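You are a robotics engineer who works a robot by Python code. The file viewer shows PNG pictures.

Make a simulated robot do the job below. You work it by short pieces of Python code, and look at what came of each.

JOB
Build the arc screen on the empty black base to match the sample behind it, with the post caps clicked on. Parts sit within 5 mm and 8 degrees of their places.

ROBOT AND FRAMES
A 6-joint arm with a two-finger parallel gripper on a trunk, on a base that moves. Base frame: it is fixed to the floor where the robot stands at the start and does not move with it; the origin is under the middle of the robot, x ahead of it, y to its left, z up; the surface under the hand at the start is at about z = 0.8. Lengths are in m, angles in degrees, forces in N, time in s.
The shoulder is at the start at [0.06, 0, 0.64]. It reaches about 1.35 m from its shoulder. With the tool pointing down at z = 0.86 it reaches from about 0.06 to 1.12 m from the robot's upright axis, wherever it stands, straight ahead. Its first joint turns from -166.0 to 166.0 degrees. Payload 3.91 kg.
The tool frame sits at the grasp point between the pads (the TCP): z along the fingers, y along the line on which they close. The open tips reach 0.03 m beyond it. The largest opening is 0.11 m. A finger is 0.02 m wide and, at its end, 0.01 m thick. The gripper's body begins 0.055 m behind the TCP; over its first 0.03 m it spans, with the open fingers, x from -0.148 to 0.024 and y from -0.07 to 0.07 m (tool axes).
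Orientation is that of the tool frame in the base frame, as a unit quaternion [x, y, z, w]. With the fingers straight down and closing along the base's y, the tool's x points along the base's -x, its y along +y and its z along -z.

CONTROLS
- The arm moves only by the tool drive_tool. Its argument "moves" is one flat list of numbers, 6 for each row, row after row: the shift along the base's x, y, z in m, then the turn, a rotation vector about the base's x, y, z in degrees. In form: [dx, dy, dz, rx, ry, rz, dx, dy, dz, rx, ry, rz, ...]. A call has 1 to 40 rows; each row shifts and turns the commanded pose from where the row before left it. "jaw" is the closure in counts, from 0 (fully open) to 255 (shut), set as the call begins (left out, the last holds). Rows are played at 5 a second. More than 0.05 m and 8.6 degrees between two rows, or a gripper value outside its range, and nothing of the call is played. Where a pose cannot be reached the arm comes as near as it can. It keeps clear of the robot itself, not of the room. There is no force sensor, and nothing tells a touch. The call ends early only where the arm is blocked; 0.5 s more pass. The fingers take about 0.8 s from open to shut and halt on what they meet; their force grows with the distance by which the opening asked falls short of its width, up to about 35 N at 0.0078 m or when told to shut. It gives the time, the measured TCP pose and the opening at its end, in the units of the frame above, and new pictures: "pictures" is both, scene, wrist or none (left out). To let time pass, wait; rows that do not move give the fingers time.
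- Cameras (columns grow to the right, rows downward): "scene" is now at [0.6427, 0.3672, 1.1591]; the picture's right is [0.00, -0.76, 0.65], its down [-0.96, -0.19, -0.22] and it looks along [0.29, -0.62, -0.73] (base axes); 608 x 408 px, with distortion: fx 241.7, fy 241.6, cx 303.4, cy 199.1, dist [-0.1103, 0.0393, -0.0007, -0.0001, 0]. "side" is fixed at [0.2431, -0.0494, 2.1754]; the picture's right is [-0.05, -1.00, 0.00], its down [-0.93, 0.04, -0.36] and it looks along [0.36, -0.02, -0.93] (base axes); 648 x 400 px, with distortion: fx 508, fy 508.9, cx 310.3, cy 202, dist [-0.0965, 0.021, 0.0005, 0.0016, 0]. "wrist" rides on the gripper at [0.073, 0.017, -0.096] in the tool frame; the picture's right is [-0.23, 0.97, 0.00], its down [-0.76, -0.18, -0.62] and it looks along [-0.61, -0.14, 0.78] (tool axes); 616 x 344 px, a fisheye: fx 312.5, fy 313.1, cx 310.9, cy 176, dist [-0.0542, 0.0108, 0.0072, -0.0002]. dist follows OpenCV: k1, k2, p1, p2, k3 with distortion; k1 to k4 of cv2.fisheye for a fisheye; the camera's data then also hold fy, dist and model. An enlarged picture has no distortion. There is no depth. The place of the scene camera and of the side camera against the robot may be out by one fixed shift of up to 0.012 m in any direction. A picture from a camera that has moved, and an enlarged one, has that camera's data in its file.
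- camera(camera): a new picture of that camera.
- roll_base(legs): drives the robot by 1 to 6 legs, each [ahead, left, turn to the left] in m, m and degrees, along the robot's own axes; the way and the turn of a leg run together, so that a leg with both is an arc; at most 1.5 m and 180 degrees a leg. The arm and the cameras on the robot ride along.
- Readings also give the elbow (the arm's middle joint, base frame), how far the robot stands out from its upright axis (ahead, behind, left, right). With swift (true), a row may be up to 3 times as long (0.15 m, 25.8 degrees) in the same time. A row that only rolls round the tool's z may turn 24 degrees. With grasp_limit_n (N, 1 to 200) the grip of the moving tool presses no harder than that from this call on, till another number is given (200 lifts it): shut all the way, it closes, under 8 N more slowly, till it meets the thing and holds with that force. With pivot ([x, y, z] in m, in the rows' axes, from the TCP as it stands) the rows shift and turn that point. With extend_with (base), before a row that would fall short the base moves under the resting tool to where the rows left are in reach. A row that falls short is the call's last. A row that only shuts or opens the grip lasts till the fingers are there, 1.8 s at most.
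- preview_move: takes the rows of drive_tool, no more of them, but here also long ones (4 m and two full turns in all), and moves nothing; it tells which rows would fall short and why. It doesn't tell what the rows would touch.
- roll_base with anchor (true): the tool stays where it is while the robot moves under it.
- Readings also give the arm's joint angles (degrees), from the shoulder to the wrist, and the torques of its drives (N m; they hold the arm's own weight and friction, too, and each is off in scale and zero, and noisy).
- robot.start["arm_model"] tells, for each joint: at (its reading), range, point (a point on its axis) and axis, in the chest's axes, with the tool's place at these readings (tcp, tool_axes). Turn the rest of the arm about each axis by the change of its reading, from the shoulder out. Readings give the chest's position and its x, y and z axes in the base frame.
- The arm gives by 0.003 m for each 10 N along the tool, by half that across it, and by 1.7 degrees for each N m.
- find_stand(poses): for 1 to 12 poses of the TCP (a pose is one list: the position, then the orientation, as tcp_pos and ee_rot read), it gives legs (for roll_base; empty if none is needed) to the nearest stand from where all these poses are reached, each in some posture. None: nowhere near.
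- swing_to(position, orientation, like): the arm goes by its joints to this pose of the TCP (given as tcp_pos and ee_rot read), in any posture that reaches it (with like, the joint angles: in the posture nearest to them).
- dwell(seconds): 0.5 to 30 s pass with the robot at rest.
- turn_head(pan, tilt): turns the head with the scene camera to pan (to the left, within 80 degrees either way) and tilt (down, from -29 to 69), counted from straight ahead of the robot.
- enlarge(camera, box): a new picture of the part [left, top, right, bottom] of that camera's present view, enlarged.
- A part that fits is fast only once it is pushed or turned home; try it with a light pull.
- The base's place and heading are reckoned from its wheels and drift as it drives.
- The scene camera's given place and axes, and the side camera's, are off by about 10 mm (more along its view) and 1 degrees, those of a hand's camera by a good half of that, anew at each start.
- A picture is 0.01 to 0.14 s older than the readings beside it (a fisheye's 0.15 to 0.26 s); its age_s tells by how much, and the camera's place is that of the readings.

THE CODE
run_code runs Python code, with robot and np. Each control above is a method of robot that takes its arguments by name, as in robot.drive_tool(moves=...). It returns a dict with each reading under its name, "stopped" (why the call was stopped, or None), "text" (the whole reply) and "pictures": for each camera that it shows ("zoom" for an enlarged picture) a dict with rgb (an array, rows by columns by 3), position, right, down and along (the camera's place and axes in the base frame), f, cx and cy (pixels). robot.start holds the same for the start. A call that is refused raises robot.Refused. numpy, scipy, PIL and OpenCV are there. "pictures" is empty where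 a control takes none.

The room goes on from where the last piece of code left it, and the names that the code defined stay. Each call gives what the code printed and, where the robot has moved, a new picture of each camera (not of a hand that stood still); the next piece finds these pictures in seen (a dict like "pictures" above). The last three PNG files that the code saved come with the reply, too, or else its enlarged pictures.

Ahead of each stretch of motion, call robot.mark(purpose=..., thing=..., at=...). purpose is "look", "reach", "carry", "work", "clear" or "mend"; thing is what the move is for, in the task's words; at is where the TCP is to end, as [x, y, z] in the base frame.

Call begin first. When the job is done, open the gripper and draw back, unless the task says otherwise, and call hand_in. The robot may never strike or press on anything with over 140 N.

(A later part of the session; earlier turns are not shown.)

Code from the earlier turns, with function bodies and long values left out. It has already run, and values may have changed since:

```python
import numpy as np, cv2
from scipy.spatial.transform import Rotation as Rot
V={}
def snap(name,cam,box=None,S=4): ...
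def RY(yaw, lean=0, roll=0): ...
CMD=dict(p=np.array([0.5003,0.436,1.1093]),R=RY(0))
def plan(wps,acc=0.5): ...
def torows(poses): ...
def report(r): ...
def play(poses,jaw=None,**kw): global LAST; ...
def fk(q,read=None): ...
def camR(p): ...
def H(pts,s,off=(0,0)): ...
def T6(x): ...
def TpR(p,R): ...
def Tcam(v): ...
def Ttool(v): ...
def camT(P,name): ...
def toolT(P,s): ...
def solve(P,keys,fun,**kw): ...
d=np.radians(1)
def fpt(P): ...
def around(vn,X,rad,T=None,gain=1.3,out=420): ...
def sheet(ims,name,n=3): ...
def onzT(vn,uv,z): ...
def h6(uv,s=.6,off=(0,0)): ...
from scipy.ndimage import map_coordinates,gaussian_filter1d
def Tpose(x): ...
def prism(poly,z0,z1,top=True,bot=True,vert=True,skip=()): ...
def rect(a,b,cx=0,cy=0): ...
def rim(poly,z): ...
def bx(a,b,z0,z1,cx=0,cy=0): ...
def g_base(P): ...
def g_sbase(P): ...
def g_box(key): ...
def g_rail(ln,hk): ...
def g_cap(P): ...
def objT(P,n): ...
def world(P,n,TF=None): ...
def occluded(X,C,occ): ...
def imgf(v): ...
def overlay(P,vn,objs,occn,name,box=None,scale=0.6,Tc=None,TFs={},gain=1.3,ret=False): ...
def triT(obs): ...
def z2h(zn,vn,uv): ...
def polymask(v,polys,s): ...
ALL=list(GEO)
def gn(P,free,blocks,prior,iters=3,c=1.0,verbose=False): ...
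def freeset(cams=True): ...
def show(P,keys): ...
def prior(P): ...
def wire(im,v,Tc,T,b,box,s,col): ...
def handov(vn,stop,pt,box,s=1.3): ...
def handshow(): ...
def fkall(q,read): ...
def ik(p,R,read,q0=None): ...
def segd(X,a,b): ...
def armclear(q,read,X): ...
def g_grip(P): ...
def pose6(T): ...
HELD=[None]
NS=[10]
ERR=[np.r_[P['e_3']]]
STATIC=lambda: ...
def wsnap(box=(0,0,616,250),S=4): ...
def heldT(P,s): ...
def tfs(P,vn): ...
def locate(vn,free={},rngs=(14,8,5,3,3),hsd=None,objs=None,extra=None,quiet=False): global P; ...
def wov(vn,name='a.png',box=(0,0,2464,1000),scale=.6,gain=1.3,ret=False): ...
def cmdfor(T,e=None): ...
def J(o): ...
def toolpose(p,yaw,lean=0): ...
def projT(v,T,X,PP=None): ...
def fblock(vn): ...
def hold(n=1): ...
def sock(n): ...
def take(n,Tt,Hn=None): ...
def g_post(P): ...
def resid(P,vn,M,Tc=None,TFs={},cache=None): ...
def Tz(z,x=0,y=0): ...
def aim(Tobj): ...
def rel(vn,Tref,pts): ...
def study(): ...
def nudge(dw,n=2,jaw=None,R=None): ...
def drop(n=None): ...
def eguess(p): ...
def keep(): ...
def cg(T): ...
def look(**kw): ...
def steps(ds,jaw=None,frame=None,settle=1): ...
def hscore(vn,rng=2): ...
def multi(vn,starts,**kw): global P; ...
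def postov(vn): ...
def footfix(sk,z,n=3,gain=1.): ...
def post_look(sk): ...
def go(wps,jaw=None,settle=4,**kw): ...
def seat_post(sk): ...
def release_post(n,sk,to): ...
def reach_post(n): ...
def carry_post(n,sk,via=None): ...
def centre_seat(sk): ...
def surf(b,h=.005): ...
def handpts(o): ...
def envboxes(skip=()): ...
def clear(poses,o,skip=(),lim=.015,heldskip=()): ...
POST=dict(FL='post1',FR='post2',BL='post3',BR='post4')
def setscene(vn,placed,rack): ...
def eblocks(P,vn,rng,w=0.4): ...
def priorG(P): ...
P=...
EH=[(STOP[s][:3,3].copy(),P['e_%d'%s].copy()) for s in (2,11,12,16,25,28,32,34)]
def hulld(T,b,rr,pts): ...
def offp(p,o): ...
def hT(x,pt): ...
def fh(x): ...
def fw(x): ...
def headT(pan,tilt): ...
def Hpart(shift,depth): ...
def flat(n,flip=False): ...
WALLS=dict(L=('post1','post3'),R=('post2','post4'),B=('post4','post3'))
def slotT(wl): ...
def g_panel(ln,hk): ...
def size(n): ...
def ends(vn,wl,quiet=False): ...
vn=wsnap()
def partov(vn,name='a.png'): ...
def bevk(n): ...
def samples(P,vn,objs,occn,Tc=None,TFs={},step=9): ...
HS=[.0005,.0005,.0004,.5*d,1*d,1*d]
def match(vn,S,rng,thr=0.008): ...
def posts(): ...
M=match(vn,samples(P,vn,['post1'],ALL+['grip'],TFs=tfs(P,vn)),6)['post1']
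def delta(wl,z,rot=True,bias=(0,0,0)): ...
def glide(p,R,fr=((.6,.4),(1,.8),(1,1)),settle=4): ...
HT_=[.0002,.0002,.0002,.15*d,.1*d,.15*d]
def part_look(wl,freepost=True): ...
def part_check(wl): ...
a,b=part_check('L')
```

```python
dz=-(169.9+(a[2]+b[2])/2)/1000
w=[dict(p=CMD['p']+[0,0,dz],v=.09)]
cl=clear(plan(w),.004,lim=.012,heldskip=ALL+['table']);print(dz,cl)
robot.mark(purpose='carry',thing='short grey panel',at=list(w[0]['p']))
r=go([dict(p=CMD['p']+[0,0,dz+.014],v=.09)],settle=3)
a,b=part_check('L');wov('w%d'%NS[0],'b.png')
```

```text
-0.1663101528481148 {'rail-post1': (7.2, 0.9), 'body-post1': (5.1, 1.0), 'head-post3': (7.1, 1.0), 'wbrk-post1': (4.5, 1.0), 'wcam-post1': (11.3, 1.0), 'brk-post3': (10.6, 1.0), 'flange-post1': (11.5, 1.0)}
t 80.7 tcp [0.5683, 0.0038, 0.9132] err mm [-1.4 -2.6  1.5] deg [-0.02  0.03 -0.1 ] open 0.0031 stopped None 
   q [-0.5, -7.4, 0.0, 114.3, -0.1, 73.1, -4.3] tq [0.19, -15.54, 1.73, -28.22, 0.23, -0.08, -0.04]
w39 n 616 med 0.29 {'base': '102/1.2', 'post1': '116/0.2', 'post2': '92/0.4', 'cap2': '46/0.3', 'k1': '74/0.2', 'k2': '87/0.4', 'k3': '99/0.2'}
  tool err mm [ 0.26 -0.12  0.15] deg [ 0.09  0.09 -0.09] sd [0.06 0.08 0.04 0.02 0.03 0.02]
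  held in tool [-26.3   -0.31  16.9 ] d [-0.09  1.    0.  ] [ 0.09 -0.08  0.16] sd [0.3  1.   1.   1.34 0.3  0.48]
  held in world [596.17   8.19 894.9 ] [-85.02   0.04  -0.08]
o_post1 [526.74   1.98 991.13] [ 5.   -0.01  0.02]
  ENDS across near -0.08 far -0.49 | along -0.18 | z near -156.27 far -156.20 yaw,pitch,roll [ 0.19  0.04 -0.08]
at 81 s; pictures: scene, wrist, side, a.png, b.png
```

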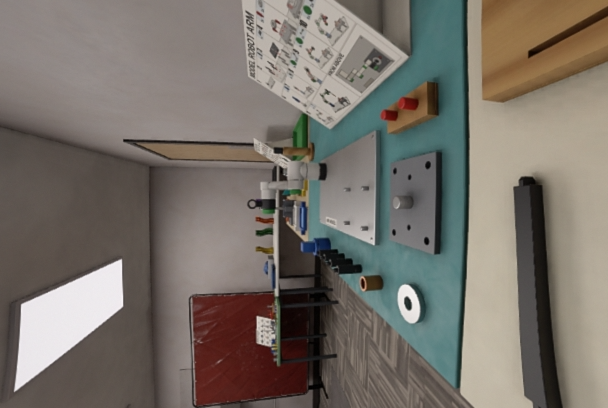

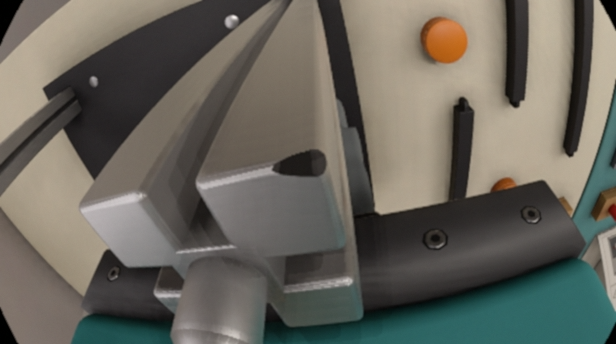

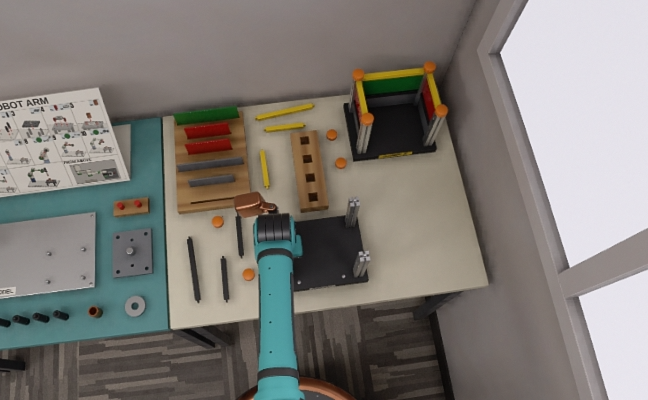

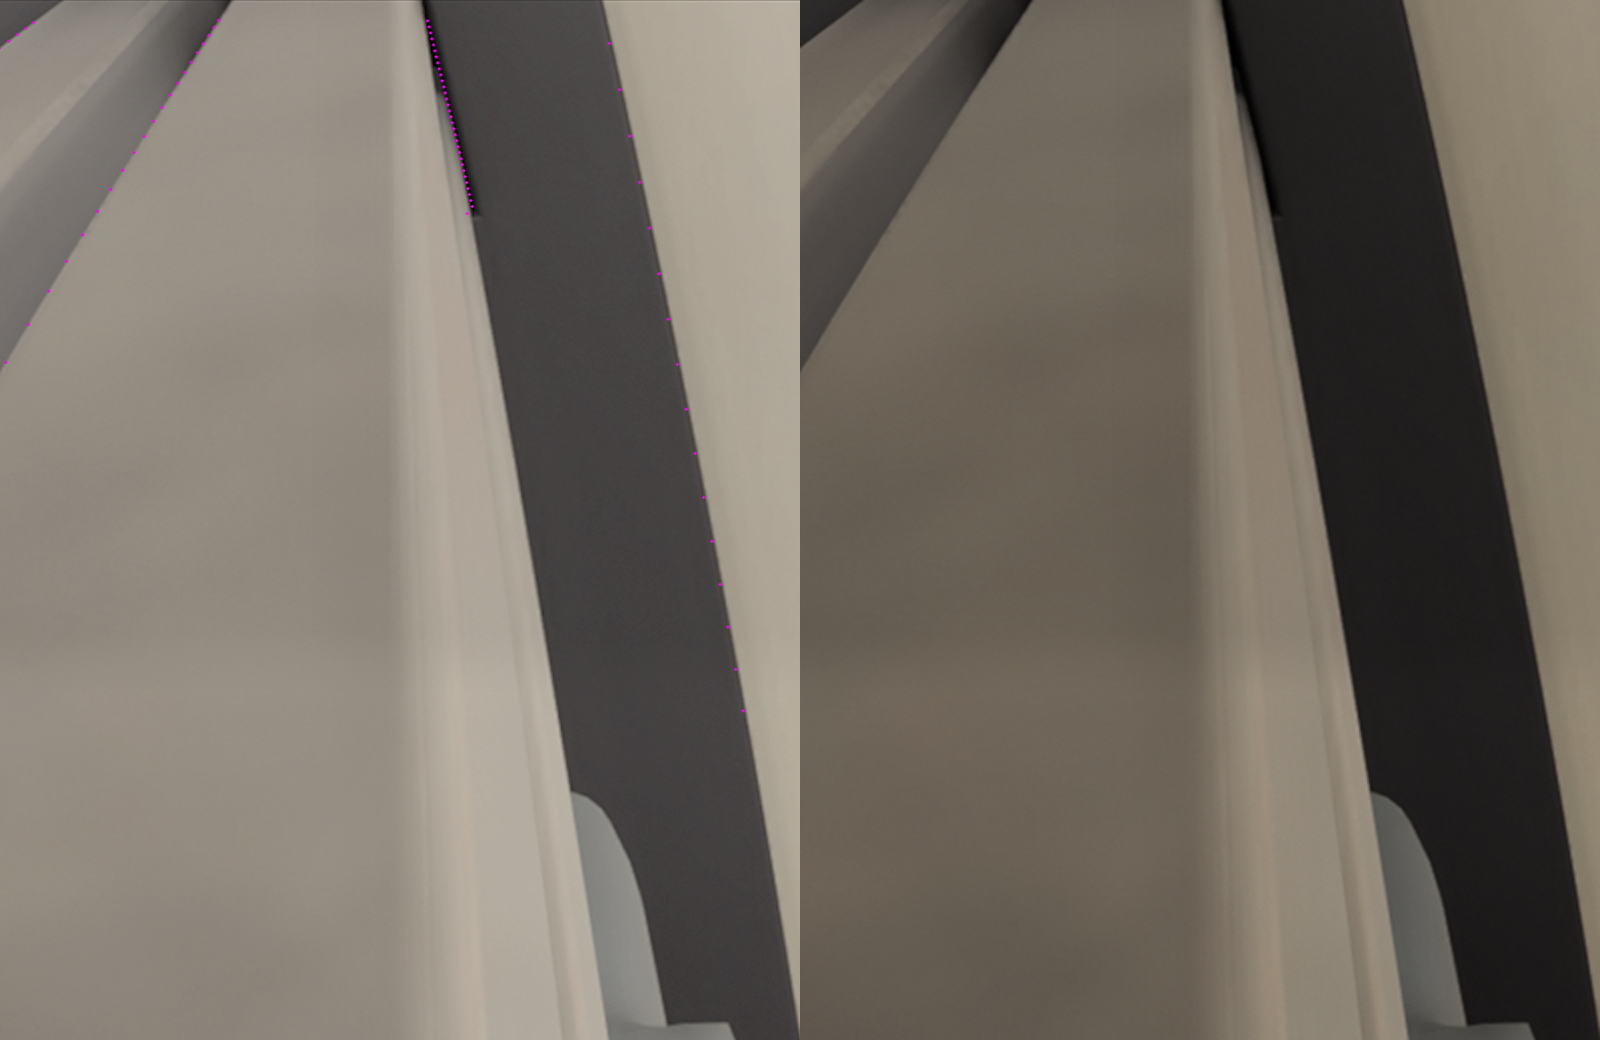

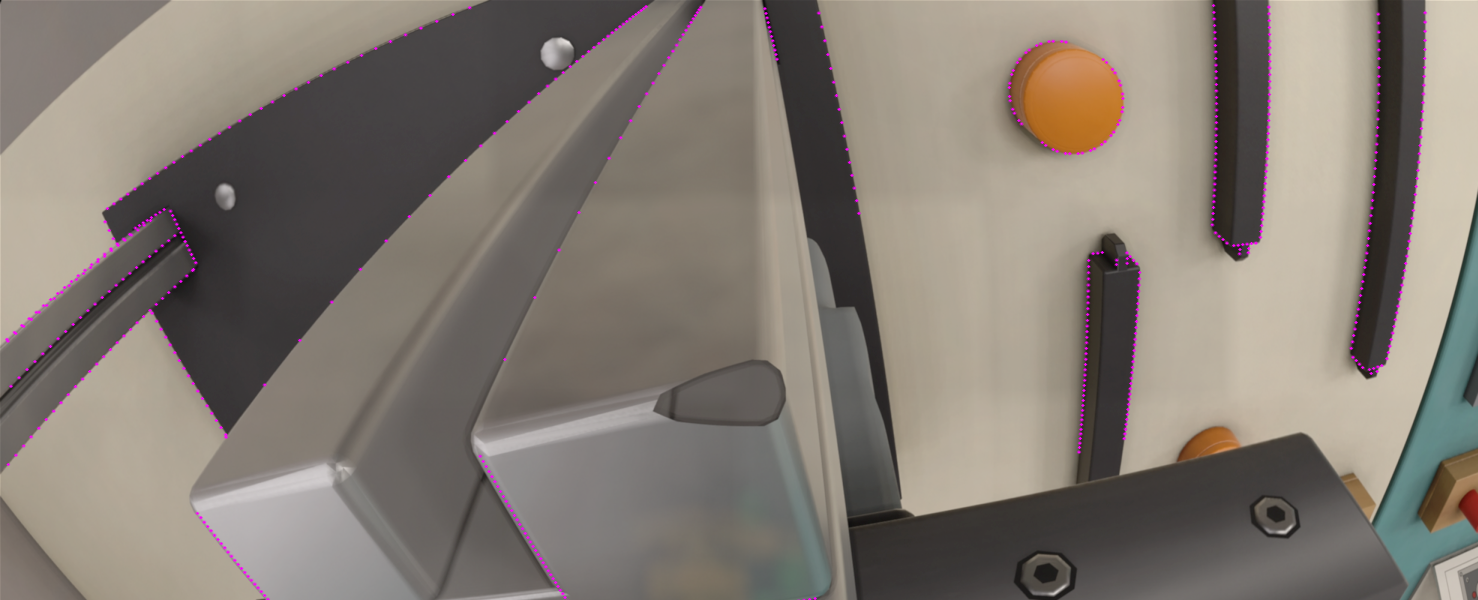

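```python
keep()
P['o_post1'][:2]=[.52676,.00159]
r=steps([(0,0,-4),(0,0,-5),(0,0,-3.5),(0,0,-1.9)],settle=3)
vn=wsnap();locate(vn,hsd=HT_,rngs=(12,8,6,4,3,3));a,b=ends(vn,'L');wov(vn)
```

```text
t 82.2 tcp [0.5691, 0.0036, 0.8988] err mm [-0.6 -2.8  1.5] deg [-0.02  0.03 -0.1 ] open 0.0031 stopped None 
   q [-0.5, -7.1, 0.0, 115.4, -0.1, 71.6, -4.3] tq [0.62, -13.88, 2.03, -25.3, 0.16, -0.18, -0.12]
w40 n 553 med 0.26 {'base': '106/0.2', 'post1': '70/0.2', 'post2': '77/0.5', 'cap2': '46/0.2', 'k1': '64/0.5', 'k2': '89/0.2', 'k3': '101/0.4'}
  tool err mm [ 0.1  -0.79  1.35] deg [ 0.11  0.07 -0.07] sd [0.03 0.03 0.06 0.01 0.02 0.01]
  held in tool [-26.3   -0.31  16.9 ] d [-0.09  1.    0.  ] [ 0.09 -0.08  0.16] sd [0.2  0.2  0.2  0.15 0.1  0.15]
  held in world [596.02   7.53 881.71] [-85.     0.06  -0.06]
  ENDS across near 0.19 far 0.11 | along -0.36 | z near -169.49 far -169.36 yaw,pitch,roll [ 0.04  0.06 -0.06]
at 82 s; pictures: scene, wrist, side, a.png
```

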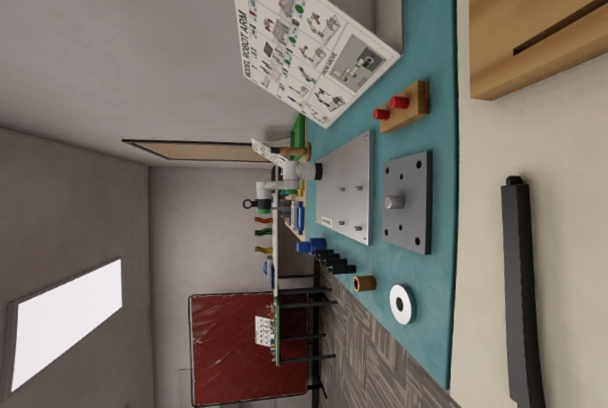

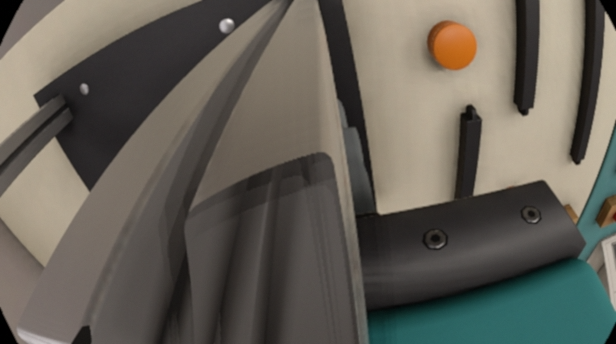

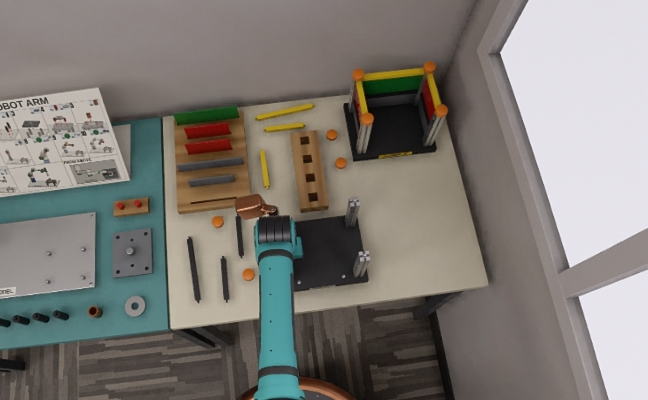

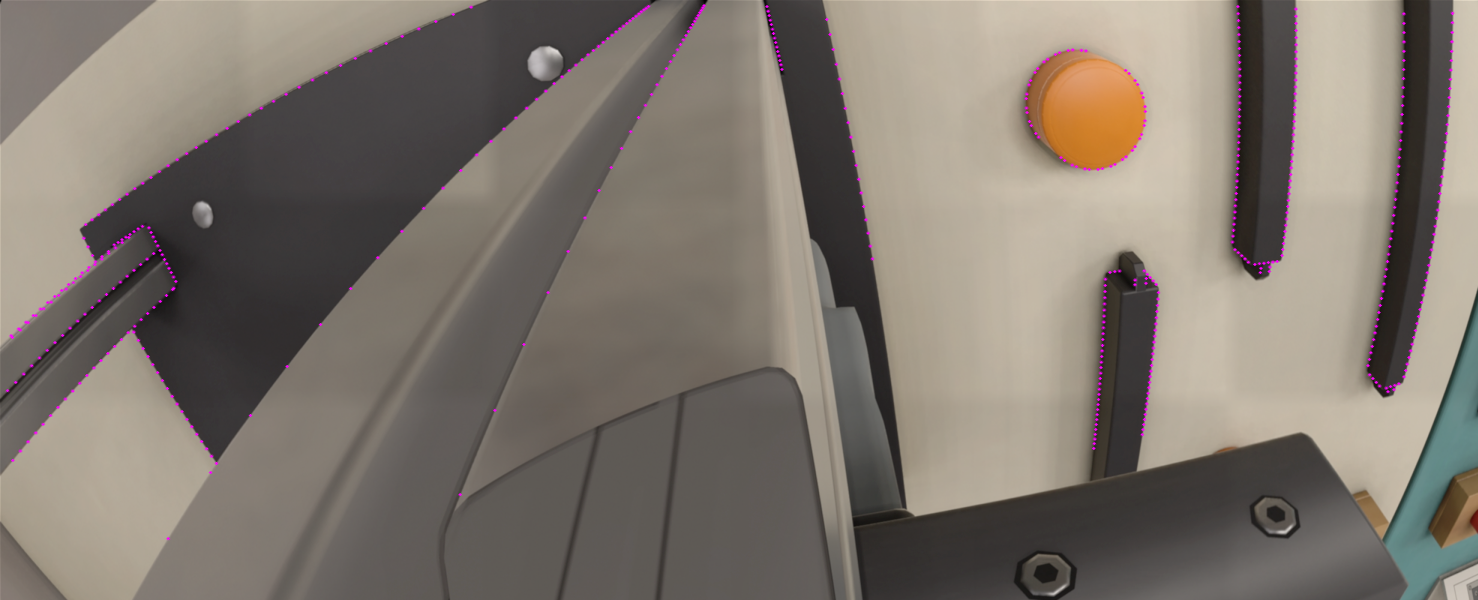

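```python
ZTOP={'g':.060,'k':.074,'r':.154,'y':.168}
def release(n,wl,o=.025):
    robot.mark(purpose='clear',thing=NAME[n],at=list(np.r_[CMD['p'][:2],1.06]))
    r=play(hold(),jaw=J(o));HELD[0]=None
    w=pose6(slotT(wl));w[2]=P['o_base'][2]+ZTOP['r' if n=='gr' else n[0]];P['o_'+n]=w
NAME=dict(g1='short grey panel',g2='short grey panel',g3='long grey panel',r1='red panel',r2='red panel',gr='green panel',k1='short black rail',k2='short black rail',k3='long black rail',y1='short yellow rail',y2='short yellow rail',y3='long yellow rail')
def yawof(R): M=R.as_matrix();return np.degrees(np.arctan2(-M[1,0],-M[0,0]))
def gate(w,o,lim,must,**kw):
    cl=clear(plan(w),o,lim=lim,**kw);print('   clear',cl)
    bad={k:v for k,v in cl.items() if v[0]<must}
    assert not bad,bad
def reach(n,shift,depth,flip=False,o=.025,via=None,zup=1.055,must=4,settle=3):
    G=flat(n,flip)@np.linalg.inv(Hpart(shift,depth));c=cg(G);p0=CMD['p'];y0,y1=yawof(CMD['R']),yawof(c['R'])
    mid=np.r_[p0[:2]+(c['p'][:2]-p0[:2])*.6,zup+.01] if via is None else np.array(via)
    w=[dict(p=np.r_[p0[:2],max(zup,p0[2]+.03)],b=.018,v=.18),dict(p=mid,R=RY(y0+(y1-y0)*.7),b=.06),dict(p=c['p']+[0,0,.11],R=c['R'],b=.05),dict(c,v=.11)]
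    gate(w,o,.012,must,skip=(n,'table') if n[0] in 'ky' else (n,))
    robot.mark(purpose='reach',thing=NAME[n],at=list(G[:3,3]))
    r=go(w,jaw=J(o),settle=settle)
    ERR[0]=eguess(CMD['p']);vn=look(quiet=True);keep()
    Hn=np.linalg.inv(toolT(P,NS[0]))@flat(n,flip);print('   tool err',(ERR[0][:3]*1000).round(2),np.degrees(ERR[0][3:]).round(2),'part in tool',(Hn[:3,3]*1000).round(2),'yaw',np.degrees(np.arctan2(Hn[1,1],-Hn[0,1])).round(2),'med',np.median(np.abs(gn.res)).round(2))
    return Hn
def carry(n,wl,Hm,via=None,hover=5,lift=.024):
    r=play(hold(),jaw=255)
    assert .002<r['opening']<.016,r['opening']
    Hn=Hpart(-Hm[0,3],.03-Hm[2,3]);Hn[1,3]=-.0003;take(n,None,Hn);l,h=size(n)
    c=cg(slotT(wl)@Tz(h+hover/1000)@np.linalg.inv(Hn));p0=CMD['p'];y0,y1=yawof(CMD['R']),yawof(c['R'])
    zc=c['p'][2]+.025
    mid=np.r_[p0[:2]+(c['p'][:2]-p0[:2])*.35,zc+.005] if via is None else np.r_[via,zc+.005]
    w=[dict(p=p0+[0,0,lift],v=.08),dict(p=np.r_[p0[:2],max(p0[2]+.1,zc-.1)],b=.04),dict(p=mid,R=RY(y0+(y1-y0)*.4),b=.06),dict(p=c['p']+[0,0,.022],R=c['R'],b=.012),dict(c,v=.05)]
    gate(w,r['opening'],.012,1.0,heldskip=('nrack','table'),skip=('table',))
    robot.mark(purpose='carry',thing=NAME[n],at=list(c['p']-[0,0,.175-ZTOP['r' if n=='gr' else n[0]]+h]))
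    r=go(w)
    ERR[0]=eguess(CMD['p']);vn=wsnap()
    locate(vn,hsd=[.0005,.001,.0004,.7*d,1*d,1*d],free={'o_'+WALLS[wl][0]:[0,1,3]},rngs=(14,10,7,5,4,3,3));keep();a,b=ends(vn,wl);partov(vn);posts()
release('g1','L')
Hm=reach('g2',.025,.0125)
carry('g2','R',Hm)
```

```text
t 82.9 tcp [0.5691, 0.0029, 0.8972] err mm [-0.6 -3.5 -0.1] deg [-0.02  0.15 -0.1 ] open 0.025 stopped None 
   q [-0.4, -7.1, 0.0, 115.5, -0.1, 71.6, -4.3] tq [0.49, -15.21, 2.61, -27.29, 0.12, -0.21, -0.01]
   clear {'head-post3': (7.1, 0.0), 'wcam-post1': (11.0, 0.0), 'rail-post1': (7.1, 0.04), 'body-post1': (5.1, 0.0), 'brk-post3': (10.2, 0.0), 'wbrk-post1': (4.1, 0.0), 'flange-post1': (11.1, 0.0), 'fing-g1': (9.4, 0.0)}
t 87.8 tcp [0.822, 0.172, 0.8806] err mm [-1.2 -0.3  0.4] deg [ 0.15 -0.07 -0.14] open 0.025 stopped None 
   q [-12.6, 18.8, 0.0, 86.1, 0.2, 74.7, -82.4] tq [0.04, -40.48, 2.56, -27.02, 0.21, -0.01, -0.11]
   tool err [-0.64  0.62  0.31] [ 0.27  0.13 -0.2 ] part in tool [-23.94  -0.62  18.32] yaw -0.01 med 0.35
t 89.0 tcp [0.822, 0.1721, 0.8806] err mm [-1.2 -0.2  0.4] deg [ 0.14  0.09 -0.14] open 0.0032 stopped None 
   q [-12.6, 18.8, 0.0, 86.1, 0.1, 74.8, -82.3] tq [1.32, -41.77, 1.91, -27.83, 0.19, 0.2, -0.07]
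   clear {'held-post2': (1.9, 1.0), 'held-post4': (2.3, 1.0)}
t 94.2 tcp [0.5897, -0.1977, 1.0738] err mm [ 0.3 -4.5 -0.2] deg [ 0.15 -0.03  0.17] open 0.0032 stopped None 
   q [20.6, -3.0, 0.0, 93.0, 0.1, 90.0, -25.7] tq [-0.11, -20.74, 2.55, -28.32, 0.28, -0.18, 0.04]
w42 n 986 med 0.27 {'base': '57/0.2', 'sbase': '12/0.2', 'prack': '113/0.4', 'nrack': '107/0.2', 'post1': '21/0.8', 'cap1': '24/0.3', 'post2': '46/0.4', 'cap2': '12/1.0', 'post3': '175/0.2', 'post4': '6/0.4', 'g1': '110/0.2', 'g3': '15/0.4', 'k1': '60/0.4', 'k2': '32/0.5', 'k3': '66/0.3', 'y1': '23/0.2', 'g2': '107/0.1'}
  tool err mm [ 1.71 -3.53 -0.46] deg [ 0.22 -0.08  0.14] sd [0.14 0.13 0.18 0.02 0.03 0.02]
  held in tool [-24.17  -0.39  18.31] d [0.09 0.23 0.01] [-0.43 -0.05  0.15] sd [0.13 0.11 0.39 0.15 0.06 0.13]
  held in world [ 615.24 -194.86 1055.24] [-84.72  -0.37   0.12]
o_post2 [ 543.67 -197.36  991.13] [4.46 0.   0.02]
  ENDS across near 3.84 far 3.10 | along 1.16 | z near 4.51 far 3.72 yaw,pitch,roll [ 0.35 -0.37  0.12]
FL [  0.21  -0.27 169.9 ] FR [  0.28   0.07 169.9 ] BL [  0.08   0.06 169.9 ] BR [  0.24   0.21 169.9 ]
at 94 s; pictures: scene, wrist, side, a.png
```

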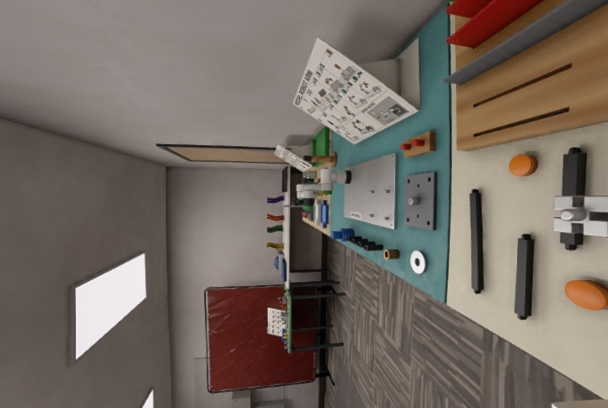

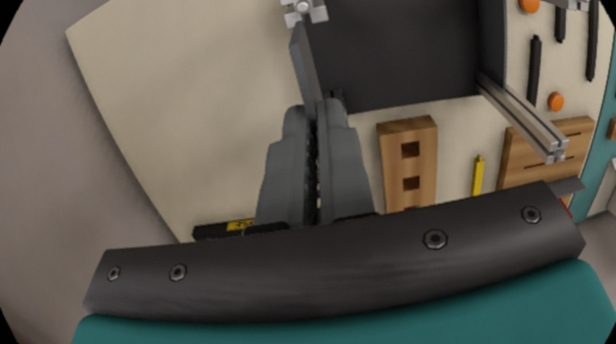

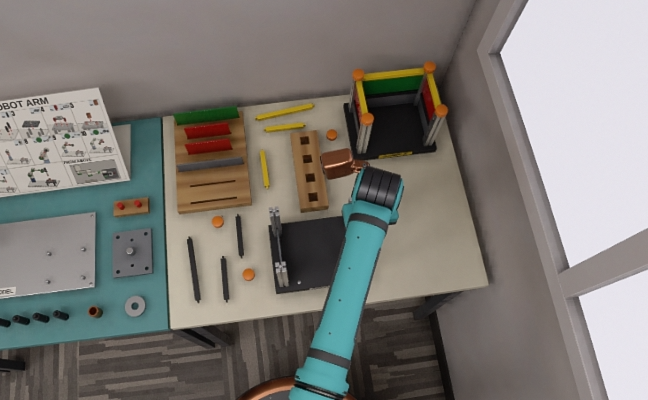

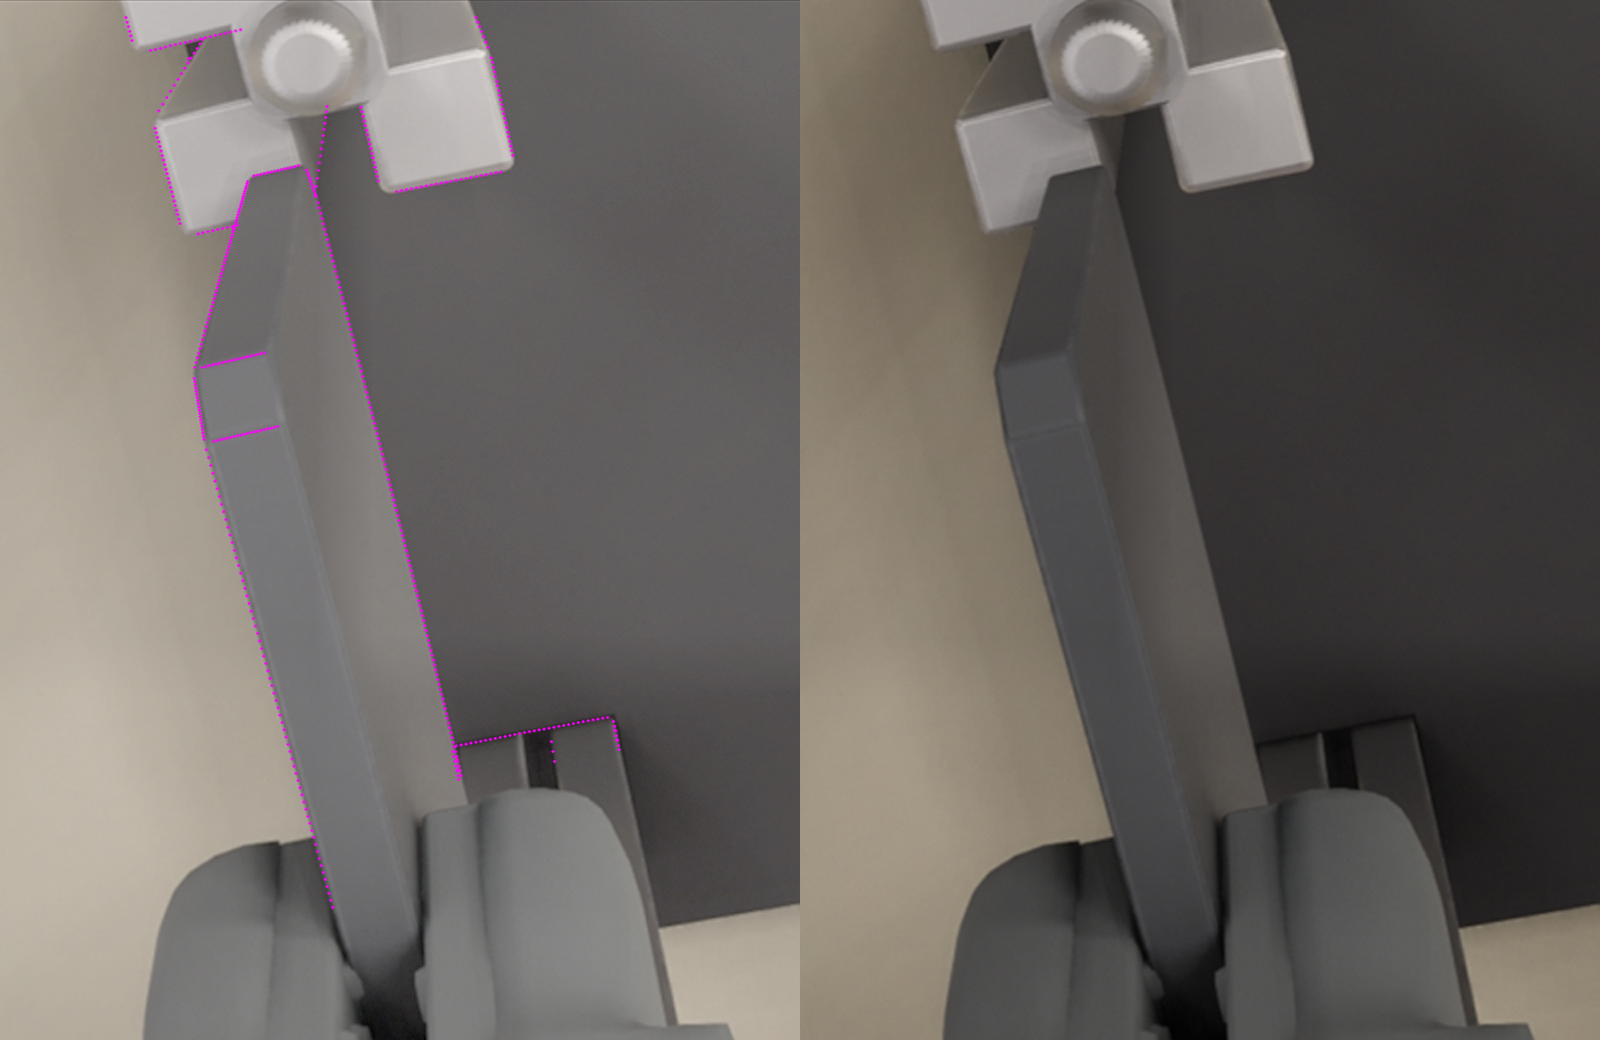

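```python
_match=match
def match(vn,S,rng,thr=0.008):
    out=_match(vn,{n:s for n,s in S.items() if 'post' not in n},rng,thr);out.update(_match(vn,{n:s for n,s in S.items() if 'post' in n},rng,.02));return out
r=glide(*delta('R',1.5,bias=(-.3,-.9,0)))
a,b=part_look('R');posts()
```

```text
t 95.7 tcp [0.5869, -0.1941, 1.0721] err mm [-0.2 -3.5  0.9] deg [ 0.14 -0.01  0.18] open 0.0032 stopped None 
   q [20.4, -3.5, 0.0, 93.8, 0.3, 89.3, -25.0] tq [0.56, -19.93, 2.29, -27.88, 0.19, -0.08, -0.04]
w43 n 956 med 0.24 {'base': '54/0.2', 'sbase': '11/0.2', 'prack': '103/0.3', 'nrack': '110/0.2', 'cap1': '24/0.2', 'cap2': '11/0.9', 'g1': '112/0.2', 'g3': '16/0.4', 'k1': '61/0.4', 'k2': '31/0.5', 'k3': '66/0.3', 'y1': '23/0.1', 'g2': '103/0.1', 'post1': '21/0.8', 'post2': '41/0.4', 'post3': '167/0.2', 'post4': '2/0.5'}
  tool err mm [ 1.55 -1.23 -0.79] deg [ 0.27 -0.11 -0.  ] sd [0.14 0.13 0.19 0.02 0.02 0.02]
  held in tool [-24.16  -0.39  18.31] d [0.09 0.23 0.01] [-0.44 -0.04  0.16] sd [0.09 0.08 0.19 0.12 0.05 0.09]
  held in world [ 612.95 -190.19 1052.32] [-85.21   0.02   0.18]
o_post2 [ 543.2  -197.25  991.13] [4.46 0.   0.02]
  ENDS across near -1.45 far -1.31 | along -0.09 | z near 1.17 far 1.21 yaw,pitch,roll [-0.07  0.02  0.18]
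FL [  0.21  -0.27 169.9 ] FR [ -0.17   0.21 169.9 ] BL [  0.08   0.06 169.9 ] BR [  0.24   0.21 169.9 ]
at 96 s; pictures: scene, wrist, side, a.png
```

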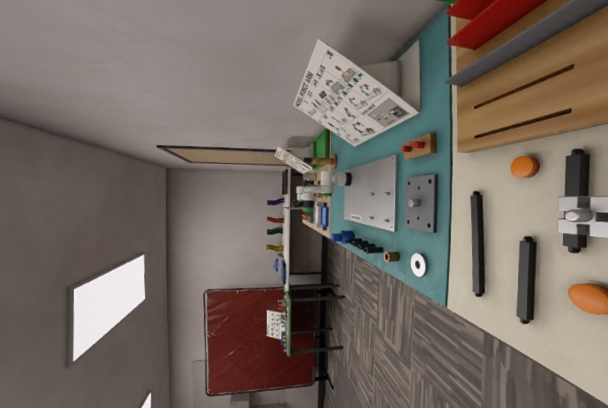

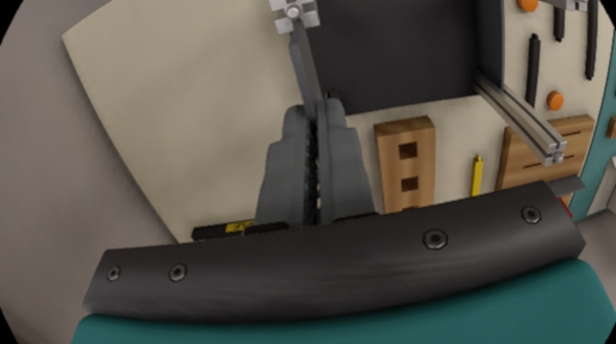

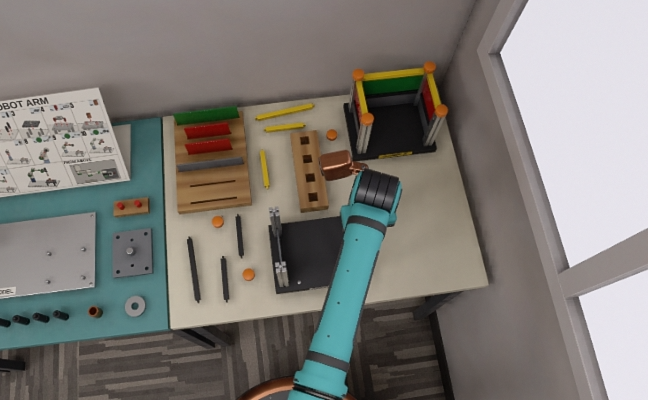

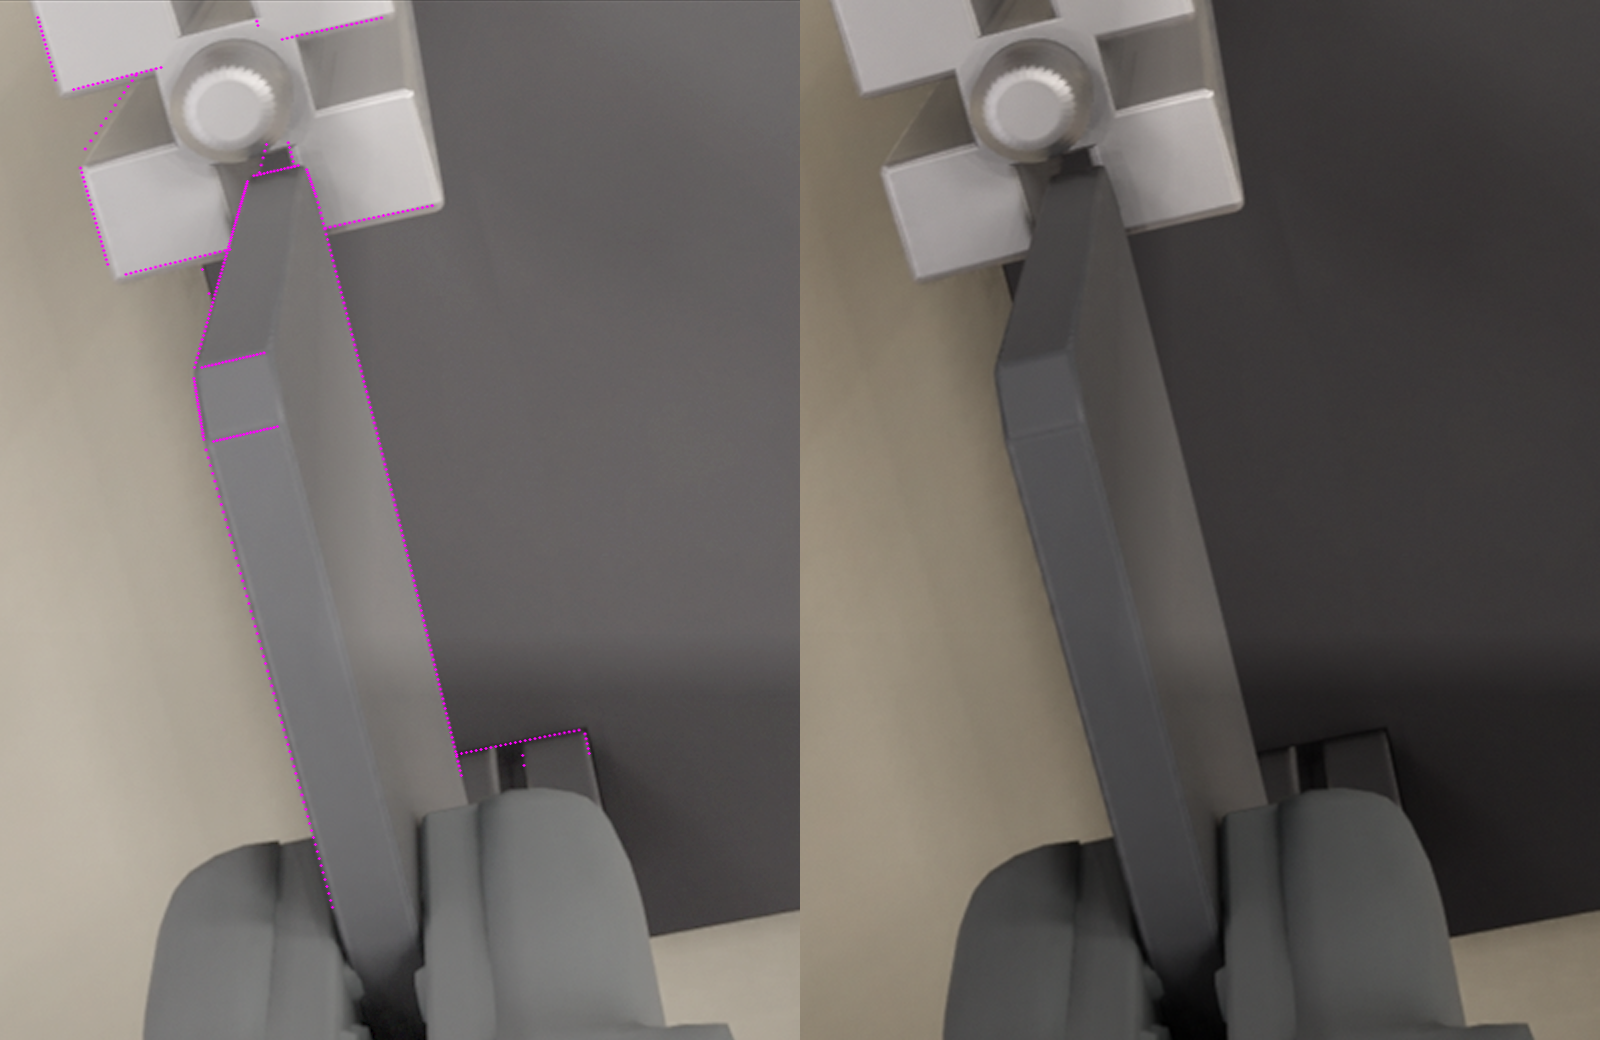

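```python
EH.pop()
def match(vn,S,rng,thr=0.008):
    out=_match(vn,{n:s for n,s in S.items() if 'post' not in n},rng,thr);out.update(_match(vn,{n:s for n,s in S.items() if 'post' in n},rng,.035));return out
P['o_post2'][:2]=(sock('FR')@[.00028,0,0,1])[:2];P['o_post2'][3]=np.radians(5.0)
def postprior(n,sd=.0002):
    p0=P['o_'+n].copy();return lambda P:np.r_[(P['o_'+n][:2]-p0[:2])/sd,(P['o_'+n][3]-p0[3])/(.2*d)]
def part_look(wl,hsd=HT_,sd=.0002,vn=None):
    n=WALLS[wl][0];vn=vn or wsnap();locate(vn,hsd=hsd,free={'o_'+n:[0,1,3]},extra=postprior(n,sd),rngs=(14,10,7,5,4,3,3));a,b=ends(vn,wl);partov(vn);posts();return a,b
a,b=part_look('R',vn='w43')
r=glide(*delta('R',.7,bias=(-.1,-.6,0)),fr=((.5,.5),(1,1)))
a,b=part_look('R')
```

```text
w43 n 937 med 0.24 {'base': '54/0.3', 'sbase': '11/0.1', 'prack': '103/0.2', 'nrack': '109/0.1', 'cap1': '24/0.3', 'cap2': '11/1.0', 'g1': '112/0.2', 'g3': '16/0.4', 'k1': '61/0.4', 'k2': '31/0.5', 'k3': '66/0.3', 'y1': '23/0.1', 'g2': '103/0.1', 'post1': '21/0.9', 'post2': '41/0.3', 'post3': '149/0.2', 'post4': '2/0.6'}
  tool err mm [ 1.73 -1.25 -0.77] deg [ 0.27 -0.09  0.02] sd [0.13 0.11 0.18 0.02 0.02 0.02]
  held in tool [-24.16  -0.39  18.31] d [0.09 0.23 0.01] [-0.45 -0.04  0.16] sd [0.09 0.08 0.19 0.12 0.05 0.09]
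  held in world [ 613.12 -190.2  1052.33] [-85.18  -0.01   0.19]
o_post2 [ 543.4  -197.34  991.13] [5.   0.   0.02]
  ENDS across near -1.43 far -1.31 | along -0.05 | z near 1.21 far 1.18 yaw,pitch,roll [-0.05 -0.01  0.19]
FL [  0.21  -0.27 169.9 ] FR [  0.01   0.11 169.9 ] BL [  0.08   0.06 169.9 ] BR [  0.24   0.21 169.9 ] 
t 97.0 tcp [0.5862, -0.196, 1.0714] err mm [-1.  -3.4  0.7] deg [ 0.14 -0.01  0.12] open 0.0032 stopped None 
   q [20.6, -3.5, 0.0, 93.8, 0.3, 89.3, -25.2] tq [0.63, -19.32, 2.11, -28.33, 0.24, -0.15, -0.03]
w44 n 943 med 0.26 {'base': '54/0.2', 'sbase': '11/0.2', 'prack': '108/0.3', 'nrack': '107/0.2', 'cap1': '24/0.4', 'cap2': '12/0.9', 'g1': '111/0.2', 'g3': '17/0.4', 'k1': '61/0.4', 'k2': '31/0.6', 'k3': '63/0.3', 'y1': '21/0.1', 'g2': '107/0.1', 'post1': '23/0.9', 'post2': '42/0.3', 'post3': '150/0.2', 'post4': '1/0.7'}
  tool err mm [ 0.73 -1.14 -0.78] deg [ 0.27 -0.1  -0.05] sd [0.12 0.11 0.19 0.02 0.02 0.02]
  held in tool [-24.18  -0.39  18.31] d [0.09 0.24 0.01] [-0.44 -0.04  0.16] sd [0.09 0.07 0.19 0.11 0.05 0.09]
  held in world [ 612.2  -192.08 1051.82] [-85.2    0.01   0.19]
o_post2 [ 543.28 -197.3   991.13] [5.   0.   0.02]
  ENDS across near 0.39 far 0.50 | along -1.04 | z near 0.68 far 0.70 yaw,pitch,roll [-0.05  0.01  0.19]
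FL [  0.21  -0.27 169.9 ] FR [ -0.1    0.15 169.9 ] BL [  0.08   0.06 169.9 ] BR [  0.24   0.21 169.9 ]
at 97 s; pictures: scene, wrist, side, a.png
```

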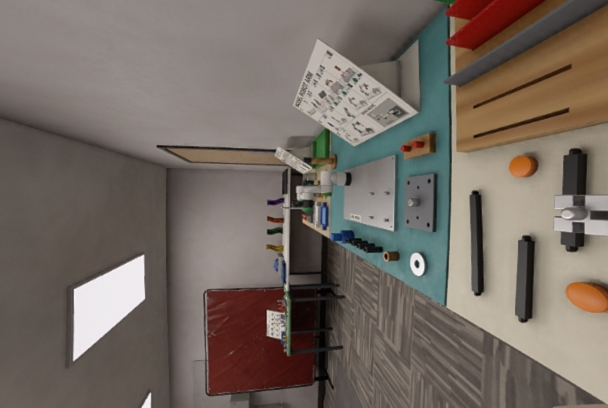

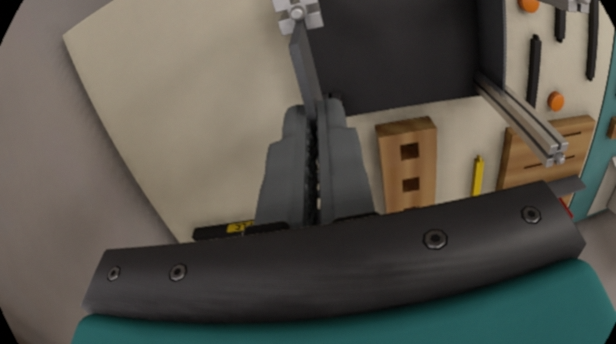

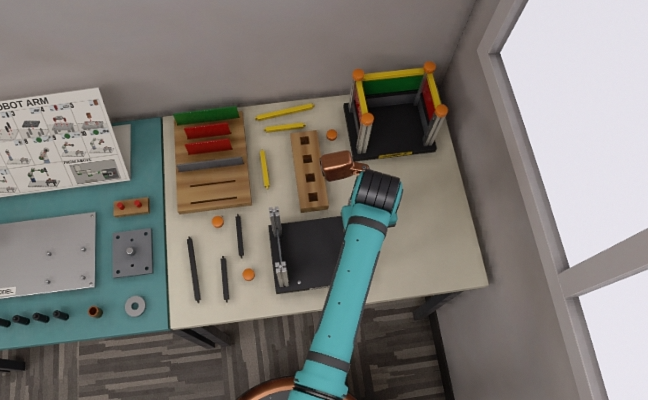

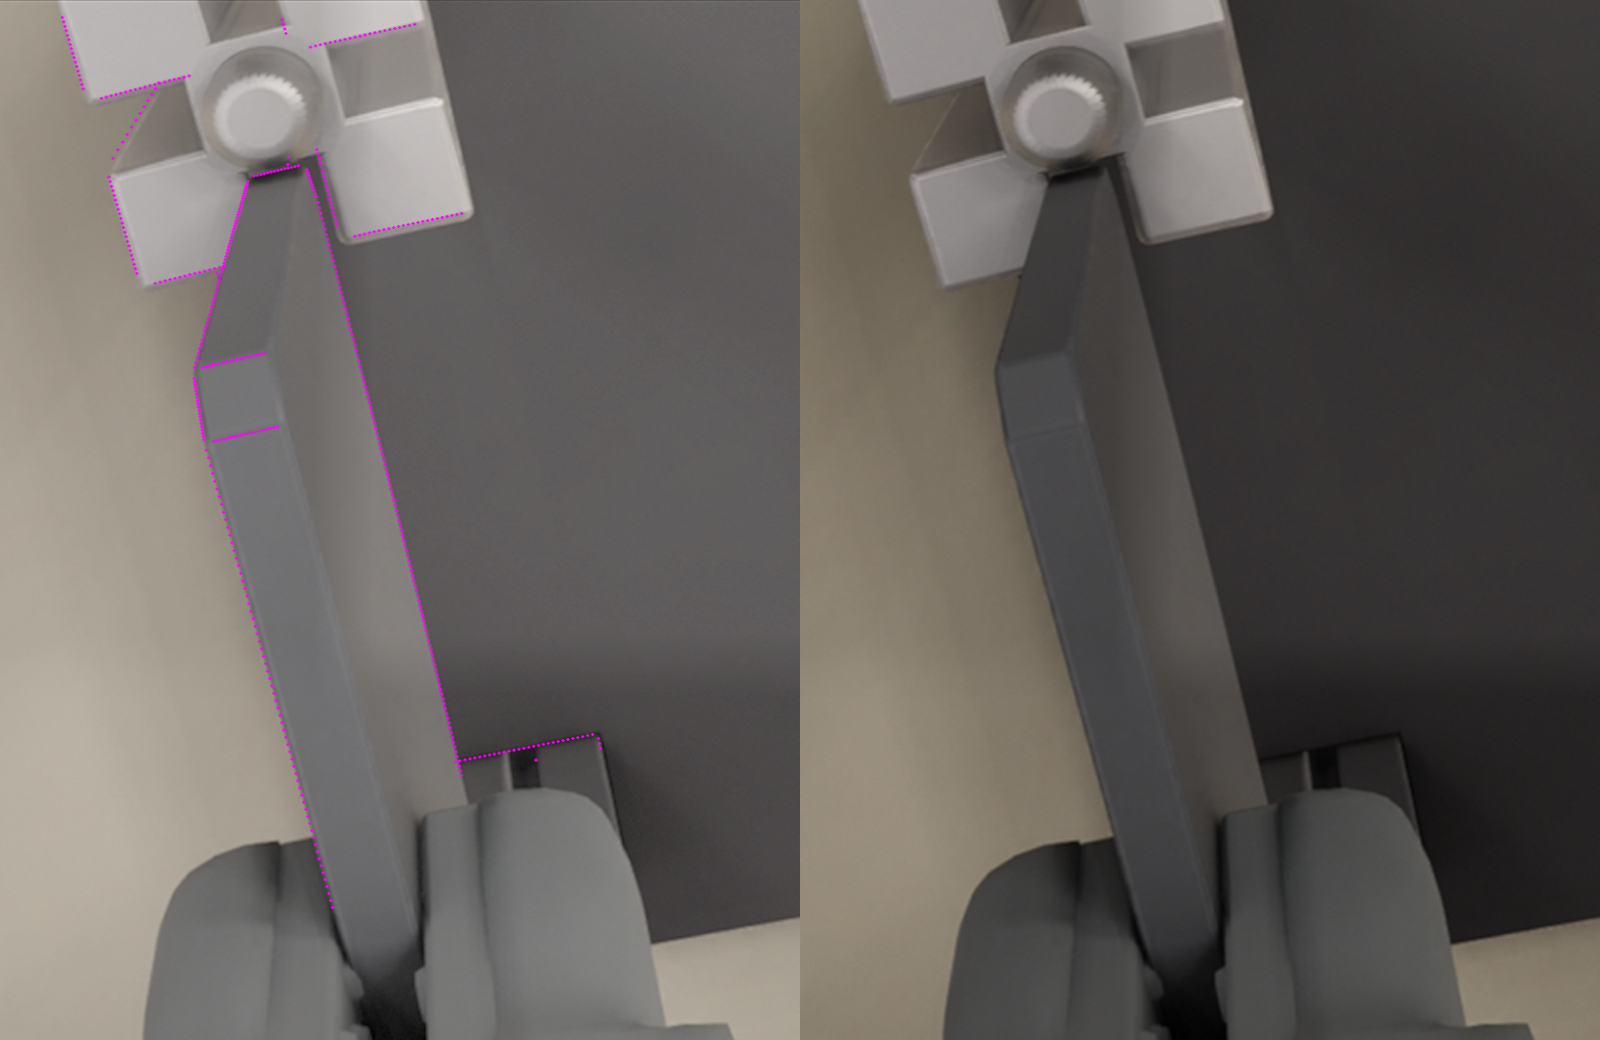

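```python
keep()
P['o_post2'][:2]=(sock('FR')@[.00028,.0001,0,1])[:2]
r=steps([(.7,.3,0),(.4,.15,-.2),(0,0,-.6),(0,0,-1.6),(0,0,-2.2)],settle=3)
HC=[.0003,.001,.0006,2*d,.3*d,.5*d]
a,b=part_look('R',hsd=HC)
```

```text
t 98.7 tcp [0.5866, -0.196, 1.0654] err mm [-1.7 -4.  -0.7] deg [ 0.14 -0.01  0.12] open 0.0032 stopped None 
   q [20.5, -3.5, 0.0, 94.3, 0.3, 88.8, -25.2] tq [0.19, -19.61, 2.09, -27.99, 0.17, -0.05, -0.04]
w45 n 930 med 0.25 {'base': '53/0.2', 'prack': '106/0.3', 'nrack': '107/0.2', 'cap1': '24/0.4', 'cap2': '12/0.9', 'g1': '113/0.2', 'g3': '17/0.4', 'k1': '61/0.4', 'k2': '31/0.5', 'k3': '63/0.3', 'y1': '21/0.1', 'g2': '109/0.1', 'post1': '23/0.8', 'post2': '42/0.3', 'post3': '147/0.2', 'post4': '1/1.1'}
  tool err mm [ 0.57 -1.02 -1.14] deg [ 0.28 -0.07 -0.04] sd [0.12 0.11 0.19 0.02 0.02 0.02]
  held in tool [-24.11  -0.37  18.37] d [ 0.07  0.17 -0.05] [-0.9  -0.07  0.12] sd [0.13 0.14 0.57 0.19 0.07 0.13]
  held in world [ 613.03 -191.39 1046.79] [-85.22  -0.47   0.17]
o_post2 [ 543.4  -197.25  991.13] [5.01 0.   0.02]
  ENDS across near -0.17 far -0.07 | along -0.73 | z near -3.83 far -4.83 yaw,pitch,roll [-0.05 -0.47  0.17]
FL [  0.21  -0.27 169.9 ] FR [  0.03   0.2  169.9 ] BL [  0.08   0.06 169.9 ] BR [  0.24   0.21 169.9 ]
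at 99 s; pictures: scene, wrist, side, a.png
```

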